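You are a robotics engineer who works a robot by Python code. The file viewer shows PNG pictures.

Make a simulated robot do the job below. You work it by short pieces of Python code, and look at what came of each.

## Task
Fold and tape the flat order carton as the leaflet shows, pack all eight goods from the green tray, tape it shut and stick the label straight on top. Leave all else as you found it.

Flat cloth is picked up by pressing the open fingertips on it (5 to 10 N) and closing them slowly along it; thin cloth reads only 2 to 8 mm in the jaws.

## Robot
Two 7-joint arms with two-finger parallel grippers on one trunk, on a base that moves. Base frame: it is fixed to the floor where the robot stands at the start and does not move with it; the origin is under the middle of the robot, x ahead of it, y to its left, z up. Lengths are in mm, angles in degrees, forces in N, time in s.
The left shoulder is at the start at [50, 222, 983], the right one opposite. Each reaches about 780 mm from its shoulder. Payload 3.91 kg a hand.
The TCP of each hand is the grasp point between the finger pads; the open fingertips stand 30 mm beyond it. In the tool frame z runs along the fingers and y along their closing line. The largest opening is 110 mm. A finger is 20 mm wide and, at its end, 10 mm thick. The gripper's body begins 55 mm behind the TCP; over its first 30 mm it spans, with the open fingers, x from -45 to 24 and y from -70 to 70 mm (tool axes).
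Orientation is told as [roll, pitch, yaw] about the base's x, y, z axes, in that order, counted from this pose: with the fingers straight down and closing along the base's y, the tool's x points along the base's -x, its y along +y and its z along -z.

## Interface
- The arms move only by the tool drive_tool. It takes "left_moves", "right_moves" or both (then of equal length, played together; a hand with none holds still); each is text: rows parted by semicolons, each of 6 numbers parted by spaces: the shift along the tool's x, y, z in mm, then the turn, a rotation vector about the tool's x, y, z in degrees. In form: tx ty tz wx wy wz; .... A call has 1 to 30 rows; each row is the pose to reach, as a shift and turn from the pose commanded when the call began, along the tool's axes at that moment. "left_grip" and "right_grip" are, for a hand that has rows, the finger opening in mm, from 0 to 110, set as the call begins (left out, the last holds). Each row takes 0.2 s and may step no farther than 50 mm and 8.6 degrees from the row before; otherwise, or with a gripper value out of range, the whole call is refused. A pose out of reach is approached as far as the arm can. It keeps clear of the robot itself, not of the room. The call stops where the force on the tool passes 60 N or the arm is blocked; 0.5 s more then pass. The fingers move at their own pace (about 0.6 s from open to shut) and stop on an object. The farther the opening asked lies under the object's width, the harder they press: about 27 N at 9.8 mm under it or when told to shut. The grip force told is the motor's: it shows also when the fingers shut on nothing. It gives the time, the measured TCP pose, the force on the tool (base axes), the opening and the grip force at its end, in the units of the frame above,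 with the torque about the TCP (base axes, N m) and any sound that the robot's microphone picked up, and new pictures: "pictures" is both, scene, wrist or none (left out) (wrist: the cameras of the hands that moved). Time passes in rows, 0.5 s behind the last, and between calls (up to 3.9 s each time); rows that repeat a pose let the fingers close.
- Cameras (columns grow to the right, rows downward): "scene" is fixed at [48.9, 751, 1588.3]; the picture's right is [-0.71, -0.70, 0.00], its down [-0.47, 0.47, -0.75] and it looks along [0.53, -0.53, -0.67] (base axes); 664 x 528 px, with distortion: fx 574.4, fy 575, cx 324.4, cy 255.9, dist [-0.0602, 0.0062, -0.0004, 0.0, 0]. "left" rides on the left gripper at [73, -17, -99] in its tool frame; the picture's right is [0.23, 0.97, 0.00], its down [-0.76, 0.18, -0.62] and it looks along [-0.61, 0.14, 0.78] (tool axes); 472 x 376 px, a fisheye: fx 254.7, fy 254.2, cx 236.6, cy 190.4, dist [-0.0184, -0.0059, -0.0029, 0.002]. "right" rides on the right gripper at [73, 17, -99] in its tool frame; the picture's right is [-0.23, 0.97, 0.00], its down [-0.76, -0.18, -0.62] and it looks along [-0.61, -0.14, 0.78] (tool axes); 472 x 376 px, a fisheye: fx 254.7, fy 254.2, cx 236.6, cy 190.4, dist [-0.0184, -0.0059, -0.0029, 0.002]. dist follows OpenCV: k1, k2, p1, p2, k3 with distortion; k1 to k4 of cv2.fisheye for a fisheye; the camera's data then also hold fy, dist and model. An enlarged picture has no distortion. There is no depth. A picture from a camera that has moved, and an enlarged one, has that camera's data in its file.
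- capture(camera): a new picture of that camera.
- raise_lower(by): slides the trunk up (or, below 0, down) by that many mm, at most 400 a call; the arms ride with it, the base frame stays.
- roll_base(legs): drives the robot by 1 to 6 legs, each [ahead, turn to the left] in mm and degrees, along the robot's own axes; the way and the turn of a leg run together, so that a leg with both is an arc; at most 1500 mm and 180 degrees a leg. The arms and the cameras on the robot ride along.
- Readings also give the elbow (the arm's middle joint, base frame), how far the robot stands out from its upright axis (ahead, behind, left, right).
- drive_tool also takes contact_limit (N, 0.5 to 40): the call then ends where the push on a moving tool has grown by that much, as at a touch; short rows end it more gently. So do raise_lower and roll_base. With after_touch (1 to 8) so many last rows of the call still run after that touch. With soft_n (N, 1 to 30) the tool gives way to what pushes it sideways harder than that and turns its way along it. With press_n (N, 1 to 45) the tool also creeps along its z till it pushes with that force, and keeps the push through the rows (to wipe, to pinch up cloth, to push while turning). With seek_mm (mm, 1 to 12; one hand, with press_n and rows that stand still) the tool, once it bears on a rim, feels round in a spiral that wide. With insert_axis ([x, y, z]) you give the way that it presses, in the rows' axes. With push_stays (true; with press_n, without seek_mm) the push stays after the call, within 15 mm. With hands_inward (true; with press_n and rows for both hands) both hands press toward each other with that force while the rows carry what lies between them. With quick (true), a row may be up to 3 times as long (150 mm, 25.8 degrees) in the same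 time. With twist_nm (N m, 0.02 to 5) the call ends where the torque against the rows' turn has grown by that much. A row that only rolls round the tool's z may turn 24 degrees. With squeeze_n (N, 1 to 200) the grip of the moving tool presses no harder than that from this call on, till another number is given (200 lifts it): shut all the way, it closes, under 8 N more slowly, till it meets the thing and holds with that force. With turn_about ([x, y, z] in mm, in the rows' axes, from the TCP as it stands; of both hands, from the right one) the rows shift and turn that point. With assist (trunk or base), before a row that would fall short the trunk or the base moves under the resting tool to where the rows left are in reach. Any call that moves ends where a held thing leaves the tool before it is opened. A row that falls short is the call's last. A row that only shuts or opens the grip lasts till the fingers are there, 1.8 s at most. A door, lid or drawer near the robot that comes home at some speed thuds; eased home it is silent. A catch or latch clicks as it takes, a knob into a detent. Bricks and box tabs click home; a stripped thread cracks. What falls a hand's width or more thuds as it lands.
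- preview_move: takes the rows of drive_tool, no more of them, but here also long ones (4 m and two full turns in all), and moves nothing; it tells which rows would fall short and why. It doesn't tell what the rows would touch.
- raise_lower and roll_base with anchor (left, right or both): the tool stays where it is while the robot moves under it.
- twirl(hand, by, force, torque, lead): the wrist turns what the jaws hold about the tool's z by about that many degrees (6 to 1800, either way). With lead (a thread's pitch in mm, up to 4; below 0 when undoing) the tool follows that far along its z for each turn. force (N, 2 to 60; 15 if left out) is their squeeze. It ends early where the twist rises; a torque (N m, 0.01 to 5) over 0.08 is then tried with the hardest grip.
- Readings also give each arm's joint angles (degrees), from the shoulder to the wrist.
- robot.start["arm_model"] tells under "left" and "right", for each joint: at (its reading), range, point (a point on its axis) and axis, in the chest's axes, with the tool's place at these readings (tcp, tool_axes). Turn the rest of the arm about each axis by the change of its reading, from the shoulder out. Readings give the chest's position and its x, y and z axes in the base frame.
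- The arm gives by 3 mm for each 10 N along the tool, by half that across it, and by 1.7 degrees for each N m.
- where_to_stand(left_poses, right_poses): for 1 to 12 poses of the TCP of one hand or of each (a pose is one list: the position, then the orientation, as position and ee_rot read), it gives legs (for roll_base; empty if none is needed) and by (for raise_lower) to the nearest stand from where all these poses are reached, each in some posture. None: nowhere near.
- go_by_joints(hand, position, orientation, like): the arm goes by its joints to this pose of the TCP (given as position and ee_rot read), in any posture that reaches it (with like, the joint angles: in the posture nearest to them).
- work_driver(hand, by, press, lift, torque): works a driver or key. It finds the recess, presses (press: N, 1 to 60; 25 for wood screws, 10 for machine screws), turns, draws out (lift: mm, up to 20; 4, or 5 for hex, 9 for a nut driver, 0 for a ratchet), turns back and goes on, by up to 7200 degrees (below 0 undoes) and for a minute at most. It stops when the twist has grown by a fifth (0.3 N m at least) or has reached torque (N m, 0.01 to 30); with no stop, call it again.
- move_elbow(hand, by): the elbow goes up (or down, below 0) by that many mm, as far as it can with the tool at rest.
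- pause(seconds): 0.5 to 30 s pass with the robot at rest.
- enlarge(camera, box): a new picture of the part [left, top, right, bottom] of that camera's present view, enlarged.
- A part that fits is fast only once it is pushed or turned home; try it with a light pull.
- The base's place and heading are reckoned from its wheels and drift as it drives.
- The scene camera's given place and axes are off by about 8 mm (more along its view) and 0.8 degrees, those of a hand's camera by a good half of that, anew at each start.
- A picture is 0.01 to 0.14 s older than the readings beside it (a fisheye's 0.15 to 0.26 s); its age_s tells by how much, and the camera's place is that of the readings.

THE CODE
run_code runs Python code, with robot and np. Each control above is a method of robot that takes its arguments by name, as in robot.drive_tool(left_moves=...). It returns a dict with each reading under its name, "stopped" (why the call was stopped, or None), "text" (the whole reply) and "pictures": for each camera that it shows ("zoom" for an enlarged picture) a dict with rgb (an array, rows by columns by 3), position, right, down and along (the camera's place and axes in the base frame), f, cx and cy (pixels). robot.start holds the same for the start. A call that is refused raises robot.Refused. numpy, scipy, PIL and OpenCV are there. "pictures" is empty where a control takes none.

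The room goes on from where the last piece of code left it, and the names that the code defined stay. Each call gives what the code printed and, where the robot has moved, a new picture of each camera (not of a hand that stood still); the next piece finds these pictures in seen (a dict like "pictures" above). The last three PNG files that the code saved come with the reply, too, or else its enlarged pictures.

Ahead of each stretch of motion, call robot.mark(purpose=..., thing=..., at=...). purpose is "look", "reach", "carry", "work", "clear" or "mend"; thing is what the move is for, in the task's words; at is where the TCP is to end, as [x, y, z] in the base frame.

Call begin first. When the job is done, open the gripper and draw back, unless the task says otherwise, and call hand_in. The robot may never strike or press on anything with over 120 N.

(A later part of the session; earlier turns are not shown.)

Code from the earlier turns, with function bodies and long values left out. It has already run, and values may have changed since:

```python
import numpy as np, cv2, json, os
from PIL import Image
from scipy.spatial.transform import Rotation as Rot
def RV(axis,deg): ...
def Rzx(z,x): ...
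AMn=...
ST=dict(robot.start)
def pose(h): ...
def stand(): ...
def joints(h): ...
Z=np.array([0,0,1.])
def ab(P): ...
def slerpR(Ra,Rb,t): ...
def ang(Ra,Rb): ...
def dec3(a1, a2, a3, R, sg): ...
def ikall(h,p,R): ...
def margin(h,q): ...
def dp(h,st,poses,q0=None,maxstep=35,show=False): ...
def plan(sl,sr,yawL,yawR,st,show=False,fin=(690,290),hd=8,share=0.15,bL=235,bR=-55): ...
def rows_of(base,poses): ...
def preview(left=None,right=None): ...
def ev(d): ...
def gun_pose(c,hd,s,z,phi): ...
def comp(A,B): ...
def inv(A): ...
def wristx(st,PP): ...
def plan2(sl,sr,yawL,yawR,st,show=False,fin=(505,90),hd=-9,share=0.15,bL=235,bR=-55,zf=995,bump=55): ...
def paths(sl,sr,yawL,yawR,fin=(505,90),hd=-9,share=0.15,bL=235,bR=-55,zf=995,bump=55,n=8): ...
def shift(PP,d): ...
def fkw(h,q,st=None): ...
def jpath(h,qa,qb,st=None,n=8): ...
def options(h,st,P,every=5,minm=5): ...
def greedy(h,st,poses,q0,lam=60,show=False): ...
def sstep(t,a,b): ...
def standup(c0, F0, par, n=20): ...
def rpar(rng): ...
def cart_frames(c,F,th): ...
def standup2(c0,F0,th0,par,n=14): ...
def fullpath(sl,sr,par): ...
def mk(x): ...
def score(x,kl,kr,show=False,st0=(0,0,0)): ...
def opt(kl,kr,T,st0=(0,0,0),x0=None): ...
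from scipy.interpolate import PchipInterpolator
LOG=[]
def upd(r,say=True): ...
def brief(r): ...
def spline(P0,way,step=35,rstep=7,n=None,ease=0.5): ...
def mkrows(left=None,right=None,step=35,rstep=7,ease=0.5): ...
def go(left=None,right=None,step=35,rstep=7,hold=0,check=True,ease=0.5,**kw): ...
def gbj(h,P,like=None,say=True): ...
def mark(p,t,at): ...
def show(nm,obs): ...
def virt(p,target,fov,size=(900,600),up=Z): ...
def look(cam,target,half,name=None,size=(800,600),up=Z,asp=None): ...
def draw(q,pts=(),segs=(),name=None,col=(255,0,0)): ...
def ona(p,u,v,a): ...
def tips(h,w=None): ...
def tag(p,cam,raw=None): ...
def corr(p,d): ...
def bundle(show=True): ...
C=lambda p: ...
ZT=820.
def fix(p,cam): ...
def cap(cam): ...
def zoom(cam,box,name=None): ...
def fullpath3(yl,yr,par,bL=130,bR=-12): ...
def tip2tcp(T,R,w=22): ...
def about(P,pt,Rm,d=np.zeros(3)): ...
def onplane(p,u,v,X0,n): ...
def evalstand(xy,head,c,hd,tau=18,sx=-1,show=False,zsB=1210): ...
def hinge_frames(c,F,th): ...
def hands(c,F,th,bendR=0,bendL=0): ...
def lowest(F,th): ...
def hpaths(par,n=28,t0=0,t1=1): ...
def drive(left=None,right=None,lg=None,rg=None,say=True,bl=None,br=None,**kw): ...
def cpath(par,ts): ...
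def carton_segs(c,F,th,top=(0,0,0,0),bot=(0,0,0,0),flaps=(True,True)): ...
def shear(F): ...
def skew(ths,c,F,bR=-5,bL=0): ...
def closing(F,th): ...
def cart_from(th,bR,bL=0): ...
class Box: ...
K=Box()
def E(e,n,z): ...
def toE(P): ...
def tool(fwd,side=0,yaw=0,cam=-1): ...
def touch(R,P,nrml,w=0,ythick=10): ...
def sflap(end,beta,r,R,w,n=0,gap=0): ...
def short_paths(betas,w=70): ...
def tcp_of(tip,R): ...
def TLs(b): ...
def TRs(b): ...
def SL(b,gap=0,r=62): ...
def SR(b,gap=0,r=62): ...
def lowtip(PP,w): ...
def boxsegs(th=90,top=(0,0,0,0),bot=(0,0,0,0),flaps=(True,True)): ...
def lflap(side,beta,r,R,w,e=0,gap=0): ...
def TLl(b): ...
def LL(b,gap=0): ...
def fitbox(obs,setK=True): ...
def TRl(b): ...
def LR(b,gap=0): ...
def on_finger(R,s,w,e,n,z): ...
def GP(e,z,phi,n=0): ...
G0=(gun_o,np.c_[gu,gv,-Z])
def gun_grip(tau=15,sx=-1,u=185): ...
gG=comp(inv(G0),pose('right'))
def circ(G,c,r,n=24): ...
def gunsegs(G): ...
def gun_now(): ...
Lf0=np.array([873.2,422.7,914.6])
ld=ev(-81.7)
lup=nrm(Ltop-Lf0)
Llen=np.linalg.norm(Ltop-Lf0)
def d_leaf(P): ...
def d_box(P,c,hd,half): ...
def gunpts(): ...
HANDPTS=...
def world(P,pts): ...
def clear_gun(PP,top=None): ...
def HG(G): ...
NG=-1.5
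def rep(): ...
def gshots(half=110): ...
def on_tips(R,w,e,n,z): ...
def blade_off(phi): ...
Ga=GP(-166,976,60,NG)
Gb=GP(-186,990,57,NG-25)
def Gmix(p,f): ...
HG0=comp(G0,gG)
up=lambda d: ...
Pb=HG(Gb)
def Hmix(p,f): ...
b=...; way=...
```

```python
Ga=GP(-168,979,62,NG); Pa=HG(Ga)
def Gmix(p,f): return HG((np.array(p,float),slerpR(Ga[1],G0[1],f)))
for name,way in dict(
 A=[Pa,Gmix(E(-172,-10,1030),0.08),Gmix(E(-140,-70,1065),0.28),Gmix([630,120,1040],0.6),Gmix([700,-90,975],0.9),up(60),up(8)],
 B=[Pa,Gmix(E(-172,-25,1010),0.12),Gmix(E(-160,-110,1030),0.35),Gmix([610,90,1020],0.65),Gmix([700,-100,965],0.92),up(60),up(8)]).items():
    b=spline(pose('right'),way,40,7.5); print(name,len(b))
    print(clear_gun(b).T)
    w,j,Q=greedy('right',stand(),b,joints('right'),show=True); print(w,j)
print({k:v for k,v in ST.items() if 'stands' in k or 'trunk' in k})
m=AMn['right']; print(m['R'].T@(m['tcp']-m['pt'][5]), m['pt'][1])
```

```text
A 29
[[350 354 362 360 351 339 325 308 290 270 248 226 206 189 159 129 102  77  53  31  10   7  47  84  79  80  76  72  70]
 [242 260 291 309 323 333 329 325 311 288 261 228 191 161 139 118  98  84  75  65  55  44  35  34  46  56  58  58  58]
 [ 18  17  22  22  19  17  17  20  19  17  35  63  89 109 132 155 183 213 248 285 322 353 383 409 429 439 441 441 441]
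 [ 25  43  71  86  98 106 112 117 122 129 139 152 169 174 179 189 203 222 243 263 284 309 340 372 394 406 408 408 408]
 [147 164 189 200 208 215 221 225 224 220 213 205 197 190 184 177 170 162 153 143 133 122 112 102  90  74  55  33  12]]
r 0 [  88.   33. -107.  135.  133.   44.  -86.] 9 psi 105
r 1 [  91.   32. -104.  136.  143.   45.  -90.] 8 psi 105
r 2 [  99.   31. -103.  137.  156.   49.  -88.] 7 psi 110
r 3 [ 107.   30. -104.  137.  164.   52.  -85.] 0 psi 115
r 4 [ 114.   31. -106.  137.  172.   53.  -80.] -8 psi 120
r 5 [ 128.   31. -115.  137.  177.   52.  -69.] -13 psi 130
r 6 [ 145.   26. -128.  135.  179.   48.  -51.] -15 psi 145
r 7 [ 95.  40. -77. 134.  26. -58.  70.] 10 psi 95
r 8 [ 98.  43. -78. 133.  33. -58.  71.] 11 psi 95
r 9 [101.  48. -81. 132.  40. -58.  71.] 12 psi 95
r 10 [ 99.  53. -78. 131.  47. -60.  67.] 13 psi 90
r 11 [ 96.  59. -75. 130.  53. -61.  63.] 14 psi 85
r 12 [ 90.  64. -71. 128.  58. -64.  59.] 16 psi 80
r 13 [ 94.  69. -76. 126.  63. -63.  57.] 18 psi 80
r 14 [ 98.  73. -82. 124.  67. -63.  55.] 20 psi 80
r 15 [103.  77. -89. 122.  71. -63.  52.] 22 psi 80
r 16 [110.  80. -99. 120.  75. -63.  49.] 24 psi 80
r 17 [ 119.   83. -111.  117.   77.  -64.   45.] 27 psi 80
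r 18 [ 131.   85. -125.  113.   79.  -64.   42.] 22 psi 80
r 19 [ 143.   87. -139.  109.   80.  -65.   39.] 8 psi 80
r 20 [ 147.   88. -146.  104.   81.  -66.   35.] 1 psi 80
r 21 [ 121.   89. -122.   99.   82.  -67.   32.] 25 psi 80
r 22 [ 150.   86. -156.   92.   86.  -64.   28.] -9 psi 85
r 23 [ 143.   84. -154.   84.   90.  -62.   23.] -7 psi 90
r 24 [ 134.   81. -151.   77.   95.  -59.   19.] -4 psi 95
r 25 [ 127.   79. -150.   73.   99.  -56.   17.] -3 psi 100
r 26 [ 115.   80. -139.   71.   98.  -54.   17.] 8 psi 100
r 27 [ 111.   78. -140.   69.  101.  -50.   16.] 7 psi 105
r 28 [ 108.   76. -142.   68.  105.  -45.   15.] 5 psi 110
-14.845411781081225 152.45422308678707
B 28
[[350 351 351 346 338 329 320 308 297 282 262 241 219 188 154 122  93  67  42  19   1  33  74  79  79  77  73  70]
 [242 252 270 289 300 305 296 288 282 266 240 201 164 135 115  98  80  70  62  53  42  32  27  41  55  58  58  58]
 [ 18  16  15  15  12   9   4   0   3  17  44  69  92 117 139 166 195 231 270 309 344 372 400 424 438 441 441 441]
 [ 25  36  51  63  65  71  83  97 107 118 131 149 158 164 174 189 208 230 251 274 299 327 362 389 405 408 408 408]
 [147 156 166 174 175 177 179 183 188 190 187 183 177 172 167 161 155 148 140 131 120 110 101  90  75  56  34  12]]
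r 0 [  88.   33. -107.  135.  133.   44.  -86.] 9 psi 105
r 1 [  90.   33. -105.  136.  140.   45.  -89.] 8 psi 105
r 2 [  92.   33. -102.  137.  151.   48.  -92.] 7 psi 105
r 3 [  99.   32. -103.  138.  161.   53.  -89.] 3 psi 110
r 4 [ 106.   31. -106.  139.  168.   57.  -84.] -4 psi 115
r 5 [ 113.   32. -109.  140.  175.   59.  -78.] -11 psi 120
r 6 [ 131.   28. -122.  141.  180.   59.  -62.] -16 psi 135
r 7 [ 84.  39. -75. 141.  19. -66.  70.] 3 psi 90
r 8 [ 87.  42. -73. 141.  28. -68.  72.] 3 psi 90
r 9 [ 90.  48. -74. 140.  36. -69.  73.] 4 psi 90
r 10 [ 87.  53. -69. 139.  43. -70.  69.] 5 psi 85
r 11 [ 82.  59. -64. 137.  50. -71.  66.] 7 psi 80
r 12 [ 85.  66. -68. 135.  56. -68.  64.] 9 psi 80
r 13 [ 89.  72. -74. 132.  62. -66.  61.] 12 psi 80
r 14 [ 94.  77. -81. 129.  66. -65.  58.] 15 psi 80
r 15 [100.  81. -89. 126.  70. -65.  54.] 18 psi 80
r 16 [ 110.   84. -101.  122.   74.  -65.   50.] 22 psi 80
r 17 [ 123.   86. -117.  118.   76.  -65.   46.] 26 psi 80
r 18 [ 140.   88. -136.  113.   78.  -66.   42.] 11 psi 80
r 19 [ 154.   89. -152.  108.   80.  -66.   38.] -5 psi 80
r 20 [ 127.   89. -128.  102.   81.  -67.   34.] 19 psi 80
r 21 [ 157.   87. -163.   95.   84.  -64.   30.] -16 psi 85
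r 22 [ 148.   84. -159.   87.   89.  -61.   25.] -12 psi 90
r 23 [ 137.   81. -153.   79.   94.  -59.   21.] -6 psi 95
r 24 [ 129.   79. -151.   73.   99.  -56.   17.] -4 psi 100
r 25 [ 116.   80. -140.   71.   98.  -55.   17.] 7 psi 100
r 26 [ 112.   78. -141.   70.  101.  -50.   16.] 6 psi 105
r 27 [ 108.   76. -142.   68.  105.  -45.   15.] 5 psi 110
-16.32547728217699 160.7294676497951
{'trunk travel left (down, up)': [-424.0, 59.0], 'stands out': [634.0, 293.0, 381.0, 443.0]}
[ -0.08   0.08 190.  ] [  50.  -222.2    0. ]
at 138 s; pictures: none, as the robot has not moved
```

```python
Pa=HG(GP(-170,985,62,NG))
_,_,Qa=greedy('right',stand(),[Pa],joints('right')); qa=Qa[0]
_,_,Qb=greedy('right',stand(),[up(70)],[59,87,-67,78,85,-68,17]); qb=Qb[0]
print(qa,qb)
ts=np.linspace(0,1,21); PP=[fkw('right',qa+(qb-qa)*t)[:2] for t in ts]
c=clear_gun(PP)
for t,P,k in zip(ts,PP,c): print(round(t,2),np.round(P[0]),np.round(toE(comp(P,inv(gG))[0])),k,np.round(qa+(qb-qa)*t))
```

```text
[  89.03   32.68 -105.93  135.39  135.04   44.04  -86.95] [ 51.31  82.43 -57.94  72.08  83.   -68.    16.79]
0.0 [ 459.  336. 1156.] [-170.   -2.  985.] [354 247  20  30 153] [  89.   33. -106.  135.  135.   44.  -87.]
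0.05 [ 479.  343. 1154.] [-156.    2.  981.] [338 240   5  24 149] [  87.   35. -104.  132.  132.   38.  -82.]
0.1 [ 502.  349. 1149.] [-139.    2.  975.] [316 233 -12  19 142] [  85.   38. -101.  129.  130.   33.  -77.]
0.15 [ 527.  352. 1143.] [-120.   -2.  966.] [290 225 -32   7 133] [ 83.  40. -99. 126. 127.  27. -71.]
0.2 [ 554.  353. 1133.] [-100.  -11.  956.] [263 217 -52 -14 121] [ 81.  43. -96. 123. 125.  22. -66.]
0.25 [ 583.  351. 1122.] [-78. -25. 944.] [232 206 -69 -11 108] [ 80.  45. -94. 120. 122.  16. -61.]
0.3 [ 614.  347. 1108.] [-55. -44. 931.] [200 195 -81   1  93] [ 78.  48. -92. 116. 119.  10. -56.]
0.35 [ 646.  338. 1092.] [-33. -68. 917.] [168 183 -60  21  78] [ 76.  50. -89. 113. 117.   5. -51.]
0.4 [ 679.  325. 1074.] [-12. -97. 903.] [135 172 -54  21  62] [ 74.  53. -87. 110. 114.  -1. -45.]
0.45 [ 713.  308. 1056.] [   7. -130.  890.] [102 149 -36  24  47] [ 72.  55. -84. 107. 112.  -6. -40.]
0.5 [ 747.  285. 1036.] [  24. -167.  879.] [ 72 117 -28  43  34] [ 70.  58. -82. 104. 109. -12. -35.]
0.55 [ 780.  258. 1016.] [  37. -207.  870.] [ 45  89 -12  68  23] [ 68.  60. -80. 101. 106. -18. -30.]
0.6 [812. 225. 997.] [  48. -249.  863.] [21 59 10 78 15] [ 66.  63. -77.  97. 104. -23. -25.]
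0.65 [842. 186. 979.] [  54. -293.  859.] [ 2 16 43 98 10] [ 65.  65. -75.  94. 101. -29. -20.]
0.7 [868. 143. 962.] [  57. -336.  859.] [  4 -23  97 126   9] [ 63.  68. -72.  91.  99. -34. -14.]
0.75 [891.  95. 948.] [  56. -379.  862.] [  4 -21 155 162  12] [ 61.  70. -70.  88.  96. -40.  -9.]
0.8 [909.  43. 937.] [  52. -419.  869.] [  2 -30 218 204  19] [ 59.  72. -68.  85.  93. -46.  -4.]
0.85 [923. -12. 929.] [  46. -457.  879.] [  1 -28 284 253  29] [ 57.  75. -65.  82.  91. -51.   1.]
0.9 [930. -69. 926.] [  38. -491.  891.] [  5   4 349 304  42] [ 55.  77. -63.  78.  88. -57.   6.]
0.95 [ 933. -127.  926.] [  30. -521.  906.] [ 49  33 405 359  56] [ 53.  80. -60.  75.  86. -62.  12.]
1.0 [ 929. -185.  932.] [  22. -548.  922.] [ 81  58 441 408  74] [ 51.  82. -58.  72.  83. -68.  17.]
at 138 s; pictures: none, as the robot has not moved
```

```python
from scipy.optimize import minimize
from scipy.interpolate import CubicSpline
gp=gunpts(); print(len(gp),len(HANDPTS))
gpH=world(inv(gG),gp) if False else np.array([inv(gG)[0]+inv(gG)[1]@p for p in gp])  # gun points in hand frame
ALLH=np.r_[gpH,HANDPTS]
def clr(P,pts=ALLH,top=1024.5):
    X=P[0]+pts@P[1].T
    return np.array([d_leaf(X).min(),d_box(X,np.array([738,-40,858]),22,np.array([70,62,40])).min(),d_box(X,E(-6,0,(top+ZT)/2),K.hd,np.array([134,95,(top-ZT)/2])).min(),X[:,2].min()-ZT])
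def qpath(x,n=25):
    W=np.r_[[qa],x.reshape(-1,7),[qb]]; return CubicSpline(np.linspace(0,1,len(W)),W,bc_type='natural')(np.linspace(0,1,n))
def cost(x):
    Q=qpath(x); PP=[fkw('right',q)[:2] for q in Q]; C=np.array([clr(P) for P in PP]); n=len(Q)
    need=np.c_[np.full(n,50),np.full(n,45),np.minimum(45,20+np.arange(n)*4),np.full(n,65)]
    p=np.array([P[0] for P in PP]); da=np.array([ang(a[1],b[1]) for a,b in zip(PP,PP[1:])])
    lo,hi=AMn['right']['rng'].T; mg=np.minimum(Q-lo,hi-Q)
    return (np.maximum(0,need-C)**2).sum()*0.5+(np.diff(Q,axis=0)**2).sum()*0.3+(np.diff(p,axis=0)**2).sum()*0.02+(da**2).sum()*0.5+(np.maximum(0,8-mg)**2).sum()*5
x0=np.array([[80,45,-80,130,120,5,-55],[65,75,-60,110,95,-50,0]],float).ravel()
import time; t0=time.time()
s=minimize(cost,x0,method='L-BFGS-B',options=dict(maxiter=60,eps=0.05)); print(s.fun,time.time()-t0)
Q=qpath(s.x,24); PP=[fkw('right',q)[:2] for q in Q]
for q,P in zip(Q,PP): print(np.round(P[0]),np.round(toE(comp(P,inv(gG))[0])),np.round(clr(P)),np.round(q))
```

```text
83 50
1846.8151049227622 23.073350191116333
[ 459.  336. 1156.] [-170.   -2.  985.] [354. 247.  14. 153.] [  89.   33. -106.  135.  135.   44.  -87.]
[ 475.  331. 1169.] [-182.  -11.  992.] [353. 246.  22. 159.] [  88.   37. -101.  136.  137.   38.  -78.]
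[ 492.  322. 1182.] [-192.  -24. 1002.] [352. 245.  29. 169.] [ 87.  42. -97. 136. 138.  32. -69.]
[ 509.  312. 1192.] [-200.  -41. 1014.] [349. 244.  35. 181.] [ 85.  47. -92. 136. 140.  26. -61.]
[ 526.  299. 1201.] [-204.  -61. 1027.] [345. 243.  39. 193.] [ 84.  52. -88. 136. 141.  20. -53.]
[ 545.  285. 1206.] [-204.  -84. 1038.] [339. 243.  43. 204.] [ 83.  57. -84. 136. 142.  14. -45.]
[ 566.  270. 1208.] [-200. -110. 1047.] [330. 244.  47. 212.] [ 82.  62. -81. 135. 142.   8. -38.]
[ 589.  252. 1206.] [-191. -137. 1053.] [317. 241.  41. 217.] [ 80.  68. -78. 134. 142.   1. -32.]
[ 616.  231. 1199.] [-176. -167. 1054.] [299. 222.  47. 217.] [ 79.  73. -75. 133. 142.  -5. -26.]
[ 645.  206. 1188.] [-158. -199. 1051.] [274. 203.  66. 212.] [ 77.  79. -73. 131. 140. -11. -21.]
[ 675.  177. 1174.] [-139. -235. 1045.] [248. 189.  99. 205.] [ 76.  85. -71. 129. 139. -17. -17.]
[ 705.  143. 1158.] [-120. -274. 1038.] [222. 161. 136. 195.] [ 74.  90. -70. 127. 137. -23. -14.]
[ 734.  105. 1140.] [-103. -316. 1030.] [198. 123. 167. 186.] [ 73.  95. -69. 124. 134. -29. -11.]
[ 761.   64. 1123.] [ -88. -358. 1023.] [178. 101. 195. 177.] [ 71.  99. -68. 120. 131. -34.  -8.]
[ 784.   21. 1106.] [ -76. -400. 1017.] [152.  91. 231. 169.] [ 69. 102. -67. 116. 127. -39.  -6.]
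[ 805.  -20. 1090.] [ -66. -438. 1013.] [121.  83. 260. 161.] [ 67. 105. -66. 112. 123. -44.  -4.]
[ 824.  -57. 1076.] [ -56. -471. 1008.] [ 93.  82. 295. 155.] [ 65. 105. -65. 108. 119. -48.  -1.]
[ 842.  -89. 1061.] [ -46. -498. 1003.] [ 67.  77. 331. 149.] [ 63. 104. -65. 103. 114. -52.   1.]
[ 860. -115. 1046.] [ -34. -518.  997.] [ 52.  74. 366. 143.] [ 62. 103. -64.  98. 110. -55.   4.]
[ 878. -136. 1028.] [ -22. -533.  988.] [ 47.  70. 379. 134.] [ 60. 100. -62.  93. 105. -58.   6.]
[ 894. -153. 1008.] [  -9. -542.  976.] [ 67.  65. 388. 123.] [ 57.  96. -61.  88.  99. -61.   9.]
[ 909. -166.  985.] [   3. -547.  961.] [ 95.  61. 397. 109.] [ 55.  92. -60.  83.  94. -63.  12.]
[ 921. -176.  960.] [  14. -549.  942.] [ 94.  58. 404.  92.] [ 53.  87. -59.  78.  89. -66.  14.]
[ 929. -185.  932.] [  22. -548.  922.] [ 81.  58. 408.  74.] [ 51.  82. -58.  72.  83. -68.  17.]
at 138 s; pictures: none, as the robot has not moved
```

```python
RET=PP
mark('clear','tape gun',RET[1][0])
r=go(None,[RET[0],RET[1]],step=14,rstep=4)
rep()
a=look('scene',E(-140,0,990),130,size=(700,600)); b=look('right',E(-140,0,985),110,size=(700,600))
Image.fromarray(np.hstack([a['rgb'],b['rgb']])).save('z1.png')
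```

```text
t 139.2 stopped: None | base [236.1, 78.9, 35.0] chest z 1182.1
  l [623.1, 441.6, 1053.6] [-0.4, -35.5, -84.8] F [-1.9, -0.2, 15.1] T [-0.13, -0.25, -0.01] w 59.8 g 0.1 q [84, 21, -72, 57, 112, -96, -81]
  r [483.2, 332.4, 1159.2] [-122.2, -65.8, -138.7] F [0.1, -0.4, -4.1] T [-0.06, 0.18, -0.02] w 22.2 g 26.8 q [89, 38, -104, 135, 134, 39, -77]
  > right joints allow a turn about the tool's z of: [290.0, -130.0]
  roller [-169.16  -11.75  982.42] phi 69.4 F(e,n,z) less weight [ 0.07 -0.41 -0.2 ] T_n 0.18 left [-1.91 -0.04 15.1 ] [[-12, 70, 1023]]
at 139 s; pictures: scene, right, z1.png
```

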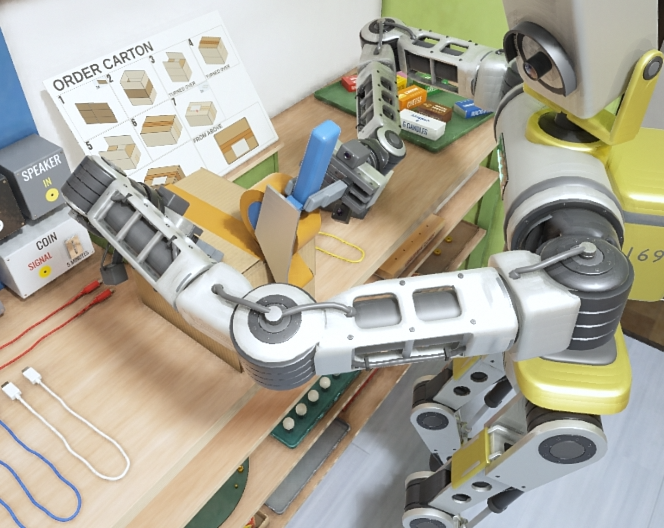

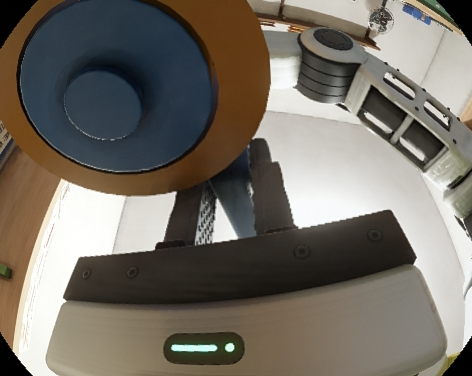

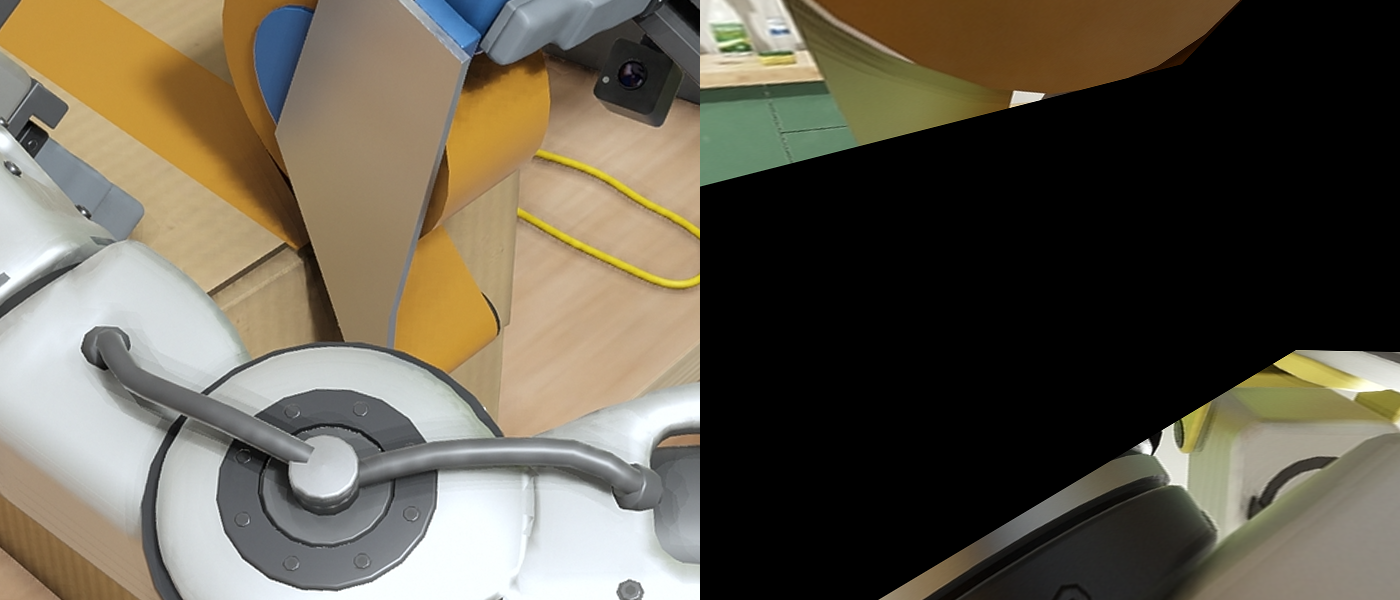

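```python
K0=(K.c.copy(),K.hd,K.zh)
print(Lf0,ld,lup,Llen)
def edge_d(p): return (p[0]-(581-0.148*p[1]))*0.989
for th in (5,10,15,20,25):
    for c in ([662,360],[662,385],[662,410],[650,410],[650,440],[645,470]):
        K.c=np.array(c+[0.]); K.hd=th
        PPs=[HG(GP(133+12+d,z,87,n)) for d,z,n in [(12,888,-60),(12,888,0),(0,888,0),(0,935,0)]]
        X=np.concatenate([P[0]+ALLH@P[1].T for P in PPs])
        cs=[E(a*133.5,b*94,0) for a in(-1,1) for b in (-1,1)]
        print(th,c,'leaf',[int(d_leaf(P[0]+ALLH@P[1].T).min()) for P in PPs],'edge',round(min(edge_d(p) for p in cs)),'red',round(-toE([700,247,0])[1]-94))
K.c,K.hd,K.zh=K0[0].copy(),K0[1],K0[2]
print([int(d_leaf(P[0]+ALLH@P[1].T).min()) for P in [HG(GP(157,978,87,n)) for n in (-130,-60,0)]])
```

```text
[873.2 422.7 914.6] [ 0.14 -0.99  0.  ] [0.48 0.07 0.87] 302.8992948192693
5 [662, 360] leaf [1, 0, 1, 24] edge -6 red 22
5 [662, 385] leaf [0, 0, 0, 21] edge -2 red 47
5 [662, 410] leaf [0, 2, 1, 21] edge 1 red 72
5 [650, 410] leaf [0, 1, 8, 31] edge -11 red 73
5 [650, 440] leaf [1, 1, 4, 27] edge -6 red 103
5 [645, 470] leaf [1, 12, 23, 37] edge -7 red 133
10 [662, 360] leaf [0, 0, 2, 25] edge -3 red 24
10 [662, 385] leaf [0, 0, 0, 22] edge 0 red 49
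10 [662, 410] leaf [1, 2, 3, 18] edge 4 red 73
10 [650, 410] leaf [1, 3, 6, 29] edge -8 red 75
10 [650, 440] leaf [0, 4, 14, 29] edge -3 red 105
10 [645, 470] leaf [0, 4, 15, 37] edge -4 red 135
15 [662, 360] leaf [0, 0, 1, 24] edge -11 red 25
15 [662, 385] leaf [0, 2, 0, 21] edge -7 red 49
15 [662, 410] leaf [0, 0, 1, 19] edge -3 red 73
15 [650, 410] leaf [1, 1, 9, 29] edge -15 red 76
15 [650, 440] leaf [0, 2, 7, 30] edge -11 red 105
15 [645, 470] leaf [0, 2, 8, 31] edge -11 red 136
20 [662, 360] leaf [0, 0, 2, 25] edge -17 red 25
20 [662, 385] leaf [0, 0, 0, 22] edge -13 red 49
20 [662, 410] leaf [0, 2, 1, 18] edge -9 red 72
20 [650, 410] leaf [2, 1, 6, 29] edge -21 red 76
20 [650, 440] leaf [1, 1, 2, 25] edge -17 red 104
20 [645, 470] leaf [1, 0, 5, 26] edge -18 red 134
25 [662, 360] leaf [0, 0, 1, 14] edge -22 red 24
25 [662, 385] leaf [0, 0, 4, 11] edge -18 red 47
25 [662, 410] leaf [0, 1, 1, 8] edge -15 red 70
25 [650, 410] leaf [0, 1, 0, 18] edge -26 red 75
25 [650, 440] leaf [0, 0, 1, 15] edge -22 red 102
25 [645, 470] leaf [0, 0, 3, 15] edge -23 red 131
[24, 20, 17]
at 139 s; pictures: none, as the robot has not moved
```

```python
print(np.round(gp[:,:2][np.argsort(gp[:,0])][:60]).astype(int).tolist())
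for th in (-20,-10,0,8):
    for y in (360,400,440,480):
        for x in np.arange(720,560,-2.):
            K.c=np.array([x,y,0.]); K.hd=th
            P=HG(GP(133+12+8,889,85,0)); X=P[0]+ALLH@P[1].T
            # signed: keep in front of the leaflet
            d=d_leaf(X); nn=np.cross(ld,lup); nn=nn*np.sign(-nn[0]); sd=np.where(((X-Lf0)@ld>-15)&((X-Lf0)@lup>-25),(X-Lf0)@nn,d)
            if sd.min()>18: break
        cs=[E(a*133.5,b*94,0) for a in(-1,1) for b in (-1,1)]
        print(th,(x,y),'which',sd.argmin(),np.round(toE(X[sd.argmin()])),'edge',[round(edge_d(p)) for p in cs[:2]],'red',round(-toE([700,247,0])[1]-94))
K.c,K.hd,K.zh=K0[0].copy(),K0[1],K0[2]
```

```text
[[-12, 0], [-12, 0], [-11, -5], [-11, -5], [-11, 5], [-11, 5], [-8, -8], [-8, -8], [-8, 8], [-8, 8], [-5, -11], [-5, -11], [-5, 11], [-5, 11], [0, -12], [0, -12], [0, 12], [0, 12], [5, 11], [5, 11], [5, -11], [5, -11], [8, -8], [8, -8], [8, 8], [8, 8], [10, 23], [10, 23], [11, -5], [11, -5], [11, 5], [11, 5], [12, 0], [12, 0], [20, -5], [50, 59], [50, 59], [54, 38], [54, 38], [54, 80], [54, 80], [60, 1], [66, 21], [66, 21], [66, 97], [66, 97], [83, 9], [83, 9], [83, 109], [83, 109], [100, 7], [104, 5], [104, 5], [104, 113], [104, 113], [125, 109], [125, 109], [125, 9], [125, 9], [140, 13]]
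-20 (np.float64(658.0), 360) which 55 [244.  28. 963.] edge [-33, 56] red -2
-20 (np.float64(652.0), 400) which 55 [244.  28. 963.] edge [-33, 56] red 33
-20 (np.float64(646.0), 440) which 55 [244.  28. 963.] edge [-33, 56] red 69
-20 (np.float64(640.0), 480) which 55 [244.  28. 963.] edge [-34, 56] red 104
-10 (np.float64(644.0), 360) which 55 [244.  28. 963.] edge [-41, 18] red 8
-10 (np.float64(638.0), 400) which 55 [244.  28. 963.] edge [-41, 18] red 46
-10 (np.float64(634.0), 440) which 55 [244.  28. 963.] edge [-40, 20] red 85
-10 (np.float64(644.0), 480) which 22 [244. -26. 963.] edge [-24, 36] red 126
0 (np.float64(640.0), 360) which 55 [244.  28. 963.] edge [-35, -7] red 19
0 (np.float64(634.0), 400) which 55 [244.  28. 963.] edge [-35, -7] red 59
0 (np.float64(636.0), 440) which 22 [244. -26. 963.] edge [-27, 1] red 99
0 (np.float64(636.0), 480) which 21 [254. -26. 982.] edge [-21, 6] red 139
8 (np.float64(640.0), 360) which 55 [244.  28. 963.] edge [-23, -22] red 26
8 (np.float64(636.0), 400) which 22 [244. -26. 963.] edge [-21, -20] red 66
8 (np.float64(632.0), 440) which 22 [244. -26. 963.] edge [-19, -18] red 107
8 (np.float64(638.0), 480) which 106 [ 216. -103.  937.] edge [-8, -6] red 145
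at 139 s; pictures: none, as the robot has not moved
```

```python
cS=E(-6.5,-1.5,0); thS=4.9; cF=np.array([640,360,0.]); thF=8.0; ZG=950; ZGF=ZT+(1024.5-ZG)
def flipP(c,th,z,roll,side,off=0,tilt=0):
    n=ev(th+90); R=RV(n,roll)@Rzx(-side*n,-Z); return np.array([c[0],c[1],z])+side*n*(94+30+off),R
def flip_path(N=24):
    out=[]
    for t in np.linspace(0,1,N+1):
        roll=180*sstep(np.clip((t-0.08)/0.8,0,1)) if False else 180*np.clip((t-0.1)/0.78,0,1)
        z=np.interp(t,[0,0.1,0.2,0.35,0.6,0.8,0.9,1],[ZG,ZG+35,1015,1025,1000,965,925,ZGF])
        f=np.clip((t-0.1)/0.7,0,1); out.append((cS+(cF-cS)*f,thS+(thF-thS)*f,z,roll))
    return out
FP=flip_path(12)
for bx,by,hd in [(236,79,35),(236,79,25),(236,79,20),(236,79,15),(236,79,10)]:
    for cz in (1100,1180,1230):
        st=(bx,by,hd,cz)
        print(st,[dp(h,st,[flipP(*FP[0],s,40)]+[flipP(*f,s) for f in FP]+[flipP(*FP[-1],s,40)])[0] for h,s in(('left',1),('right',-1))])
```

```text
(236, 79, 35, 1100) [-999, 24]
(236, 79, 35, 1180) [-999, 30]
(236, 79, 35, 1230) [-999, 36]
(236, 79, 25, 1100) [-999, 32]
(236, 79, 25, 1180) [-999, 39]
(236, 79, 25, 1230) [-999, 42]
(236, 79, 20, 1100) [-999, 37]
(236, 79, 20, 1180) [-999, 42]
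(236, 79, 20, 1230) [-999, 40]
(236, 79, 15, 1100) [-999, 42]
(236, 79, 15, 1180) [-999, 40]
(236, 79, 15, 1230) [-999, 37]
(236, 79, 10, 1100) [-999, 42]
(236, 79, 10, 1180) [-999, 37]
(236, 79, 10, 1230) [-999, 33]
at 139 s; pictures: none, as the robot has not moved
```

```python
for hd in (10,5,0,-5,-10):
    for cz in (1020,1080,1130,1180):
        st=(236,79,hd,cz)
        print(st,[dp(h,st,[flipP(*FP[0],s,25)]+[flipP(*f,s) for f in FP]+[flipP(*FP[-1],s,25)])[0] for h,s in(('left',1),('right',-1))])
st=(236,79,-3,1130)
for h,s in(('left',1),('right',-1)): dp(h,st,[flipP(*FP[0],s,25)]+[flipP(*f,s) for f in FP]+[flipP(*FP[-1],s,25)],show=True)
```

```text
(236, 79, 10, 1020) [3, 44]
(236, 79, 10, 1080) [0, 43]
(236, 79, 10, 1130) [-999, 40]
(236, 79, 10, 1180) [-999, 37]
(236, 79, 5, 1020) [5, 40]
(236, 79, 5, 1080) [3, 37]
(236, 79, 5, 1130) [-1, 36]
(236, 79, 5, 1180) [-999, 32]
(236, 79, 0, 1020) [6, 34]
(236, 79, 0, 1080) [4, 33]
(236, 79, 0, 1130) [2, 31]
(236, 79, 0, 1180) [-7, 27]
(236, 79, -5, 1020) [6, 28]
(236, 79, -5, 1080) [5, 27]
(236, 79, -5, 1130) [3, 25]
(236, 79, -5, 1180) [-2, 21]
(236, 79, -10, 1020) [5, 21]
(236, 79, -10, 1080) [4, 20]
(236, 79, -10, 1130) [3, 19]
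(236, 79, -10, 1180) [-1, 15]
l 0 [  39.   64.  -42.   41.  161. -112. -106.] margin 3 psi 70 elbow [ 411.  555. 1029.]
l 1 [  27.   62.  -23.   50.  153. -107. -101.] margin 8 psi 60 elbow [ 394.  553. 1009.]
l 2 [  25.   63.  -15.   55.  152. -107.  -95.] margin 8 psi 55 elbow [ 388.  556. 1011.]
l 3 [  22.   65.  -12.   60.  154. -104.  -76.] margin 10 psi 55 elbow [ 378.  563. 1019.]
l 4 [  19.   64.   -3.   63.  151. -104.  -52.] margin 11 psi 50 elbow [ 372.  562. 1013.]
l 5 [  15.   65.    0.   65.  152. -103.  -32.] margin 12 psi 50 elbow [ 365.  564. 1013.]
l 6 [  12.   64.    3.   67.  152. -103.  -13.] margin 12 psi 50 elbow [ 358.  564. 1009.]
l 7 [   9.   64.    5.   68.  151. -102.    5.] margin 13 psi 50 elbow [ 352.  563. 1004.]
l 8 [   6.   63.    7.   69.  150. -102.   24.] margin 13 psi 50 elbow [ 346.  562. 1000.]
l 9 [   4.   62.    9.   69.  149. -102.   42.] margin 13 psi 50 elbow [340. 560. 993.]
l 10 [   2.   60.   10.   69.  148. -102.   59.] margin 13 psi 50 elbow [335. 557. 987.]
l 11 [   1.   61.    5.   67.  150. -101.   74.] margin 14 psi 55 elbow [333. 559. 989.]
l 12 [   3.   62.   -3.   62.  151. -102.   78.] margin 13 psi 60 elbow [340. 558. 989.]
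l 13 [   6.   59.   -7.   58.  150. -104.   74.] margin 11 psi 60 elbow [348. 551. 979.]
l 14 [  13.   64.  -21.   50.  157. -107.   68.] margin 7 psi 70 elbow [ 362.  559. 1001.]
r 0 [ 49.   7. -60.  72. 130. -47. -84.] margin 30 psi 55 elbow [ 502. -179.  941.]
r 1 [ 52.   5. -66.  69. 135. -43. -87.] margin 28 psi 60 elbow [ 513. -166.  952.]
r 2 [ 54.   6. -64.  73. 132. -42. -81.] margin 29 psi 60 elbow [ 519. -170.  961.]
r 3 [ 55.   6. -63.  76. 130. -41. -60.] margin 29 psi 60 elbow [ 524. -174.  969.]
r 4 [ 56.   7. -63.  78. 128. -41. -38.] margin 30 psi 60 elbow [ 526. -176.  972.]
r 5 [ 59.   8. -67.  79. 134. -39. -20.] margin 30 psi 65 elbow [ 532. -184.  985.]
r 6 [ 56.   7. -63.  79. 128. -41.   1.] margin 30 psi 60 elbow [ 524. -178.  971.]
r 7 [ 55.   7. -63.  79. 128. -41.  19.] margin 30 psi 60 elbow [ 522. -179.  967.]
r 8 [ 54.   8. -64.  79. 129. -42.  37.] margin 31 psi 60 elbow [ 519. -180.  963.]
r 9 [ 53.   8. -64.  79. 130. -42.  54.] margin 31 psi 60 elbow [ 515. -180.  958.]
r 10 [ 52.   8. -65.  78. 131. -42.  70.] margin 31 psi 60 elbow [ 511. -180.  952.]
r 11 [ 50.   7. -66.  76. 133. -43.  85.] margin 30 psi 60 elbow [ 506. -178.  945.]
r 12 [ 45.   5. -63.  71. 130. -47.  92.] margin 28 psi 55 elbow [ 492. -167.  927.]
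r 13 [ 44.   4. -64.  67. 133. -48.  87.] margin 27 psi 55 elbow [ 488. -161.  922.]
r 14 [ 43.   8. -62.  69. 133. -50.  87.] margin 31 psi 55 elbow [ 484. -179.  921.]
at 139 s; pictures: none, as the robot has not moved
```

```python
ZG=955; ZGF=ZT+(1024.5-ZG); TAU=32; WF=90
def flipP(c,th,z,roll,side,off=0,sgn=1,tau=None,cam0=-1):
    n=ev(th+90); tau=TAU if tau is None else tau
    R0=Rzx(-side*n,cam0*Z); tl=tau*np.cos(np.radians(roll))
    # tilt about the closing axis so that the tips point down at both ends
    R=RV(n,sgn*roll)@RV(ev(th),side*tl)@R0
    return touch(R,np.array([c[0],c[1],z])+side*n*(94+off),side*n,WF),R
def flip_path(N=24):
    out=[]
    for t in np.linspace(0,1,N+1):
        roll=180*np.clip((t-0.1)/0.78,0,1)
        z=np.interp(t,[0,0.1,0.2,0.35,0.6,0.8,0.9,1],[ZG,ZG+35,1020,1028,1000,960,920,ZGF])
        f=np.clip((t-0.1)/0.5,0,1); out.append((cS+(cF-cS)*f,thS+(thF-thS)*f,z,roll))
    return out
FP=flip_path(12)
print(flipP(*FP[0],1)[1][:,2],flipP(*FP[-1],1)[1][:,2],flipP(*FP[0],-1)[1][:,2],flipP(*FP[-1],-1)[1][:,2])
for sgn in (1,-1):
  for cam0 in (-1,1):
    for hd in (20,10,0):
        print(sgn,cam0,hd,[(cz,[dp(h,(236,79,hd,cz),[flipP(*FP[0],s,25,sgn,cam0=cam0)]+[flipP(*f,s,0,sgn,cam0=cam0) for f in FP]+[flipP(*FP[-1],s,25,sgn,cam0=cam0)])[0] for h,s in(('left',1),('right',-1))]) for cz in (1100,1180)])
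```

```text
[ 0.07 -0.84 -0.53] [ 0.12 -0.84 -0.53] [-0.07  0.84 -0.53] [-0.12  0.84 -0.53]
1 -1 20 [(1100, [-999, 22]), (1180, [-999, 27])]
1 -1 10 [(1100, [-4, 28]), (1180, [-6, 34])]
1 -1 0 [(1100, [-2, 30]), (1180, [0, 29])]
1 1 20 [(1100, [-999, 22]), (1180, [-999, 28])]
1 1 10 [(1100, [-4, 31]), (1180, [-5, 37])]
1 1 0 [(1100, [2, 30]), (1180, [2, 29])]
-1 -1 20 [(1100, [-6, 23]), (1180, [-999, 27])]
-1 -1 10 [(1100, [4, 33]), (1180, [4, 36])]
-1 -1 0 [(1100, [8, 32]), (1180, [8, 30])]
-1 1 20 [(1100, [-6, 20]), (1180, [-999, 27])]
-1 1 10 [(1100, [2, 23]), (1180, [2, 29])]
-1 1 0 [(1100, [4, 32]), (1180, [5, 30])]
at 139 s; pictures: none, as the robot has not moved
```

```python
def flip_path(N=24,dy=-45,dx=-15,dth=6):
    out=[]
    for t in np.linspace(0,1,N+1):
        u=np.clip((t-0.08)/0.82,0,1); roll=180*(0.7*u+0.3*u*u*(3-2*u))
        z=float(PchipInterpolator([0,0.1,0.2,0.35,0.6,0.8,0.9,1],[ZG,ZG+35,1015,1028,1002,960,922,ZGF])(t))
        f=np.clip((t-0.05)/0.5,0,1); f=f*f*(3-2*f); b=np.sin(np.pi*np.clip((t-0.04)/0.88,0,1))**1.5
        out.append((cS+(cF-cS)*f+b*np.array([dx,dy,0]),thS+(thF-thS)*f+dth*b,z,roll))
    return out
def cart_pts(c,th,z,roll,sgn=-1):
    n=ev(th+90); Rr=RV(n,sgn*roll)
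    return np.array([np.array([c[0],c[1],z])+Rr@(a*134*ev(th)+b*94*n+h*Z) for a in(-1,1) for b in(-1,-0.5,0,0.5,1) for h in (820-ZG,1024.5-ZG)])
FP=flip_path(14)
for f in FP: X=cart_pts(*f); print(np.round(f[0][:2]),round(f[1]),round(f[2]),round(f[3]),'low',round(X[:,2].min()-ZT),'leaf',round(d_leaf(X).min()))
for hd in (10,5,0):
    st=(236,79,hd,1182)
    print(hd,[dp(h,st,[flipP(*FP[0],s,25,-1)]+[flipP(*f,s,0,-1) for f in FP]+[flipP(*FP[-1],s,25,-1)],show=(hd==5))[0] for h,s in(('left',1),('right',-1))])
```

```text
[675. 365.] 5 955 0 low 0 leaf 92
[674. 363.] 5 981 0 low 26 leaf 73
[669. 355.] 6 1003 11 low 25 leaf 42
[660. 344.] 8 1017 25 low 18 leaf 56
[649. 332.] 10 1025 40 low 15 leaf 82
[639. 323.] 12 1028 57 low 22 leaf 121
[631. 317.] 13 1024 75 low 39 leaf 145
[626. 315.] 14 1016 93 low 59 leaf 99
[626. 319.] 14 1006 110 low 36 leaf 75
[629. 326.] 13 995 128 low 27 leaf 81
[632. 335.] 11 981 144 low 27 leaf 100
[635. 346.] 10 964 160 low 32 leaf 125
[638. 355.] 9 939 173 low 34 leaf 112
[640. 360.] 8 912 180 low 23 leaf 106
[640. 360.] 8 890 180 low 0 leaf 118
10 [21, 34]
l 0 [  90.   62. -118.   52.  -17.   89.   65.] margin 26 psi 105 elbow [ 398.  572. 1173.]
l 1 [  82.   65. -102.   60.  -25.   86.   72.] margin 29 psi 95 elbow [ 385.  578. 1158.]
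l 2 [ 69.  67. -76.  63. -37.  90.  81.] margin 25 psi 80 elbow [ 371.  581. 1139.]
l 3 [ 48.  72. -47.  76. -43.  84.  81.] margin 31 psi 70 elbow [ 331.  590. 1121.]
l 4 [ 21.  77. -21.  88. -40.  73.  71.] margin 42 psi 70 elbow [ 286.  595. 1118.]
l 5 [-11.  86.  -2.  96. -19.  60.  43.] margin 48 psi 85 elbow [ 256.  602. 1160.]
l 6 [-20.  76.  10.  98. -21.  62.  28.] margin 46 psi 75 elbow [ 236.  593. 1110.]
l 7 [ -6.  81. -14.  93.  -6.  68.  -4.] margin 47 psi 85 elbow [ 255.  598. 1127.]
l 8 [ 24.  77. -43.  85.  -7.  80. -22.] margin 35 psi 85 elbow [ 286.  595. 1116.]
l 9 [ 55.  74. -76.  75.  -8.  90. -42.] margin 25 psi 90 elbow [ 327.  592. 1128.]
l 10 [  82.   70. -109.   70.   -8.   93.  -63.] margin 22 psi 100 elbow [ 361.  587. 1160.]
l 11 [  94.   68. -122.   69.  -11.   91.  -80.] margin 24 psi 105 elbow [ 372.  584. 1181.]
l 12 [  90.   70. -114.   70.  -20.   86.  -90.] margin 29 psi 100 elbow [ 360.  588. 1174.]
l 13 [  87.   72. -113.   72.  -23.   79. -104.] margin 34 psi 100 elbow [ 350.  591. 1169.]
l 14 [  79.   73. -106.   71.  -23.   76. -113.] margin 39 psi 100 elbow [ 346.  591. 1156.]
l 15 [  71.   71. -101.   68.  -24.   75. -115.] margin 40 psi 100 elbow [ 351.  588. 1141.]
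l 16 [  77.   70. -110.   63.  -19.   79. -119.] margin 36 psi 105 elbow [ 359.  586. 1149.]
r 0 [ 75.  22. -89.  86. 115. -35. -47.] margin 45 psi 90 elbow [ 585. -207. 1107.]
r 1 [ 75.  18. -89.  83. 113. -34. -45.] margin 41 psi 90 elbow [ 590. -185. 1105.]
r 2 [ 77.  18. -88.  85. 113. -36. -42.] margin 41 psi 90 elbow [ 592. -189. 1118.]
r 3 [ 82.  22. -92.  93. 107. -29. -42.] margin 45 psi 95 elbow [ 593. -207. 1142.]
r 4 [ 82.  27. -93. 101.  96. -22. -43.] margin 43 psi 95 elbow [ 586. -229. 1142.]
r 5 [  97.   27. -115.  105.   65.    5.  -18.] margin 32 psi 115 elbow [ 587. -232. 1207.]
r 6 [  86.   31. -107.  104.   38.   12.  -17.] margin 40 psi 105 elbow [ 579. -253. 1156.]
r 7 [  78.   31. -103.   96.   20.   26.  -21.] margin 44 psi 100 elbow [ 575. -251. 1123.]
r 8 [ 73.  27. -97.  85.   4.  42. -26.] margin 50 psi 95 elbow [ 576. -232. 1099.]
r 9 [ 71.  22. -91.  75. -11.  54. -32.] margin 45 psi 90 elbow [ 580. -207. 1088.]
r 10 [ 73.  18. -90.  70. -21.  59. -41.] margin 41 psi 90 elbow [ 587. -189. 1098.]
r 11 [ 75.  17. -89.  73. -33.  56. -47.] margin 40 psi 90 elbow [ 590. -183. 1105.]
r 12 [ 78.  18. -94.  78. -39.  45. -52.] margin 41 psi 95 elbow [ 593. -185. 1120.]
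r 13 [ 76.  18. -95.  84. -53.  35. -52.] margin 41 psi 95 elbow [ 591. -188. 1111.]
r 14 [ 73.  18. -97.  85. -61.  29. -53.] margin 41 psi 95 elbow [ 587. -188. 1097.]
r 15 [ 68.  18. -93.  83. -65.  31. -55.] margin 41 psi 90 elbow [ 578. -185. 1072.]
r 16 [ 68.  22. -93.  85. -63.  32. -57.] margin 45 psi 90 elbow [ 574. -207. 1074.]
5 [22, 32]
0 [22, 32]
at 139 s; pictures: none, as the robot has not moved
```

```python
_ikall=ikall
def dpb(h,st,poses,sg,**kw):
    global ikall
    def f(h_,p,R):
        q,el=_ikall(h_,p,R)
        if q is None: return q,el
        q=q.copy(); bad=(q[:,5]*sg<0); q[bad,5]=300*np.sign(q[bad,5]); return q,el
    ikall=f
    try: return dp(h,st,poses,**kw)
    finally: ikall=_ikall
for hd in (10,5,0):
  for cz in (1130,1182,1235):
    st=(236,79,hd,cz)
    print(hd,cz,dpb('left',st,[flipP(*FP[0],1,25,-1)]+[flipP(*f,1,0,-1) for f in FP]+[flipP(*FP[-1],1,25,-1)],-1,show=(hd==5 and cz==1182))[0])
```

```text
10 1130 -203
10 1182 -221
10 1235 -235
5 1130 -195
l 0 [  66.   63.  -74.   52.  141.  -94. -105.] margin 21 psi 80 elbow [ 384.  573. 1127.]
l 1 [  60.   64.  -64.   60.  137.  -91. -100.] margin 24 psi 75 elbow [ 375.  574. 1115.]
l 2 [ 63.  66. -66.  63. 139. -91. -97.] margin 24 psi 75 elbow [ 370.  579. 1127.]
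l 3 [ 42.  69. -37.  76. 132. -86. -97.] margin 29 psi 65 elbow [ 331.  586. 1107.]
l 4 [  14.   67.   -4.   88.  127.  -80. -101.] margin 35 psi 55 elbow [ 291.  581. 1071.]
l 5 [   1.   54.   17.   96.  121.  -81. -109.] margin 34 psi 40 elbow [ 268.  550. 1012.]
l 6 [  15.   22.   39.   98.   99. -110. -116.] margin 5 psi -5 elbow [341. 434. 923.]
l 7 [ -50.  128.  -15.   93. -129.  -87.  132.] margin 16 psi 150 elbow [ 396.  554. 1283.]
l 8 [ -59.  122.    1.   85. -142.  -90.  122.] margin 7 psi 140 elbow [ 389.  569. 1246.]
l 9 [ -65.  131.   -0.   75. -142.  -99.  103.] margin 1 psi 150 elbow [ 431.  546. 1245.]
l 10 [ -66.  133.    2.   70. -149.  -99.   89.] margin 0 psi 150 elbow [ 441.  538. 1246.]
l 11 [ -64.  134.    1.   69. -155.  -94.   75.] margin 2 psi 150 elbow [ 442.  534. 1255.]
l 12 [ -61.  134.   -1.   70. -157.  -87.   61.] margin 5 psi 150 elbow [ 438.  535. 1263.]
l 13 [ -62.  132.   -2.   72. -156.  -80.   47.] margin 4 psi 150 elbow [ 433.  540. 1259.]
l 14 [ -66.  131.    1.   71. -155.  -76.   38.] margin 0 psi 150 elbow [ 432.  545. 1242.]
l 15 [ -72.  130.    4.   68. -155.  -76.   37.] margin -6 psi 150 elbow [ 436.  546. 1223.]
l 16 [ -75.  129.    6.   63. -156.  -80.   37.] margin -9 psi 150 elbow [ 432.  551. 1212.]
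5 1182 -212
5 1235 -260
0 1130 -192
0 1182 -203
0 1235 -259
at 139 s; pictures: none, as the robot has not moved
```

```python
def flipP(c,th,z,roll,side,off=0,sgn=1,tau=None,cam0=-1,pw=1):
    n=ev(th+90); tau=TAU if tau is None else tau
    R0=Rzx(-side*n,cam0*Z); cr=np.cos(np.radians(roll)); tl=tau*np.sign(cr)*abs(cr)**pw
    R=RV(n,sgn*roll)@RV(ev(th),side*tl)@R0
    return touch(R,np.array([c[0],c[1],z])+side*n*(94+off),side*n,WF),R
for sgn in (1,-1):
  for pw in (1,3):
    for kw in (dict(),dict(dy=-80,dx=-30,dth=12)):
      FP=flip_path(14,**kw)
      print(sgn,pw,kw,[(hd,cz,dpb('left',(236,79,hd,cz),[flipP(*FP[0],1,25,sgn)]+[flipP(*f,1,0,sgn,pw=pw) for f in FP]+[flipP(*FP[-1],1,25,sgn)],-1)[0]) for hd in (12,2) for cz in (1100,1182)])
```

```text
1 1 {} [(12, 1100, 9), (12, 1182, 12), (2, 1100, 11), (2, 1182, 13)]
1 1 {'dy': -80, 'dx': -30, 'dth': 12} [(12, 1100, 15), (12, 1182, 19), (2, 1100, 16), (2, 1182, 20)]
1 3 {} [(12, 1100, 12), (12, 1182, 14), (2, 1100, 12), (2, 1182, 15)]
1 3 {'dy': -80, 'dx': -30, 'dth': 12} [(12, 1100, 15), (12, 1182, 19), (2, 1100, 17), (2, 1182, 20)]
-1 1 {} [(12, 1100, -199), (12, 1182, -260), (2, 1100, -193), (2, 1182, -206)]
-1 1 {'dy': -80, 'dx': -30, 'dth': 12} [(12, 1100, -184), (12, 1182, -208), (2, 1100, -178), (2, 1182, -192)]
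-1 3 {} [(12, 1100, -207), (12, 1182, -263), (2, 1100, -203), (2, 1182, -213)]
-1 3 {'dy': -80, 'dx': -30, 'dth': 12} [(12, 1100, -189), (12, 1182, -215), (2, 1100, -191), (2, 1182, -197)]
at 139 s; pictures: none, as the robot has not moved
```

```python
way=RET[2:]+[up(35)]
b=spline(pose('right'),way,40,7.6,ease=0.3); print(len(b))
Lend=on_tips(tool(0,-35,90,+1),90,-20,100,1048)
print(toE(Lend[0]),greedy('left',stand(),[Lend],joints('left'))[::2])
r=preview(None,b); print(r['text'][:300])
print(np.round([clr(P) for P in b]).T)
```

```text
26
[ -20.    117.21 1078.31] (np.float64(10.01093957938113), array([[  91.63,    8.  ,  -73.34,   24.97,  110.46, -104.99,  -96.59]]))
every row is in reach
[[347. 352. 351. 347. 343. 335. 322. 302. 279. 255. 233. 213. 195. 180. 162. 137. 113.  88.  63.  49.  51.  77. 103.  87.  79.  73.]
 [242. 245. 244. 243. 243. 243. 245. 225. 206. 192. 174. 148. 118. 102.  94.  87.  82.  81.  76.  74.  68.  64.  59.  57.  58.  58.]
 [ 21.  29.  33.  37.  40.  47.  43.  45.  61.  90. 120. 149. 171. 192. 219. 243. 270. 302. 336. 371. 382. 391. 401. 406. 408. 408.]
 [160. 169. 177. 187. 198. 208. 216. 217. 213. 207. 200. 192. 184. 178. 172. 165. 159. 154. 148. 141. 131. 118. 102.  86.  65.  39.]]
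at 139 s; pictures: scene
```

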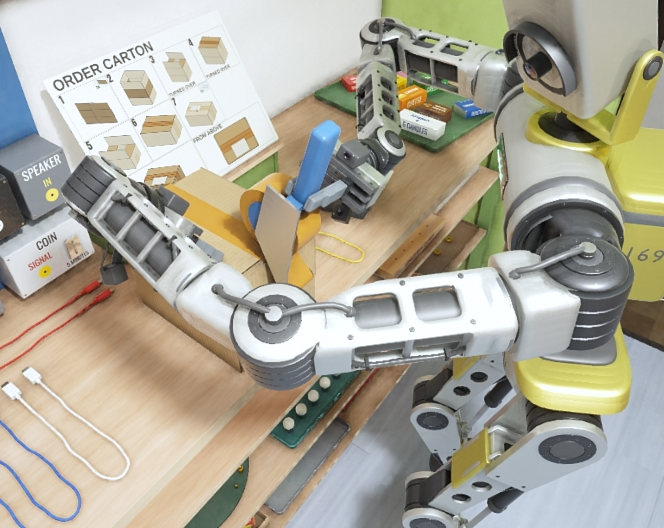

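```python
mark('carry','tape gun',HG0[0])
r=drive(None,b[:5])
if 'rip' in r['text'] or r['stopped']:
    print('CHECK')
else:
    L0=pose('left'); Lend=on_tips(tool(0,-35,90,+1),60,-25,82,1050)
    rest=b[5:]; a=[L0]*4+spline(L0,[(L0[0]+Z*12,L0[1]),Lend],n=8)
    r=drive(a,rest,br=b[4])
    print(toE(gun_now()[0]),gun_now()[0],G0[0])
    q=look('scene',E(-60,0,985),170,name='z1.png')
```

```text
t 140.6 stopped: None | base [236.1, 78.9, 35.0] chest z 1182.1
  l [623.1, 441.7, 1053.6] [-0.4, -35.5, -84.8] F [-3.0, -0.1, 15.2] T [-0.14, -0.26, 0.04] w 59.8 g 0.0 q [84, 21, -72, 57, 112, -96, -81]
  r [534.4, 292.7, 1204.0] [148.4, -76.8, -45.2] F [-0.1, -0.6, -4.3] T [-0.04, 0.05, -0.01] w 21.9 g 27.3 q [86, 54, -90, 137, 139, 19, -46]
  > right joints allow a turn about the tool's z of: [240.0, -170.0]
t 145.4 stopped: None | base [236.1, 78.9, 35.0] chest z 1180.4
  l [648.5, 463.9, 1071.5] [-1.0, -34.7, -84.5] F [0.6, 0.3, -0.6] T [0.01, 0.01, 0.03] w 60.1 g 0.1 q [90, 12, -74, 37, 112, -102, -90]
  r [929.9, -181.8, 893.5] [0.2, -15.4, 8.0] F [-1.1, -0.6, -4.7] T [0.12, -0.28, -0.02] w 21.9 g 26.7 q [55, 82, -70, 70, 86, -60, 17]
  > left joints allow a turn about the tool's z of: [80.0, -270.0]
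  > right joints allow a turn about the tool's z of: [150.0, -190.0]
[  22.78 -545.82  882.94] [ 750.71 -175.01  882.94] [ 750.1 -176.8  852. ]
at 145 s; pictures: scene, right, left, z1.png
```

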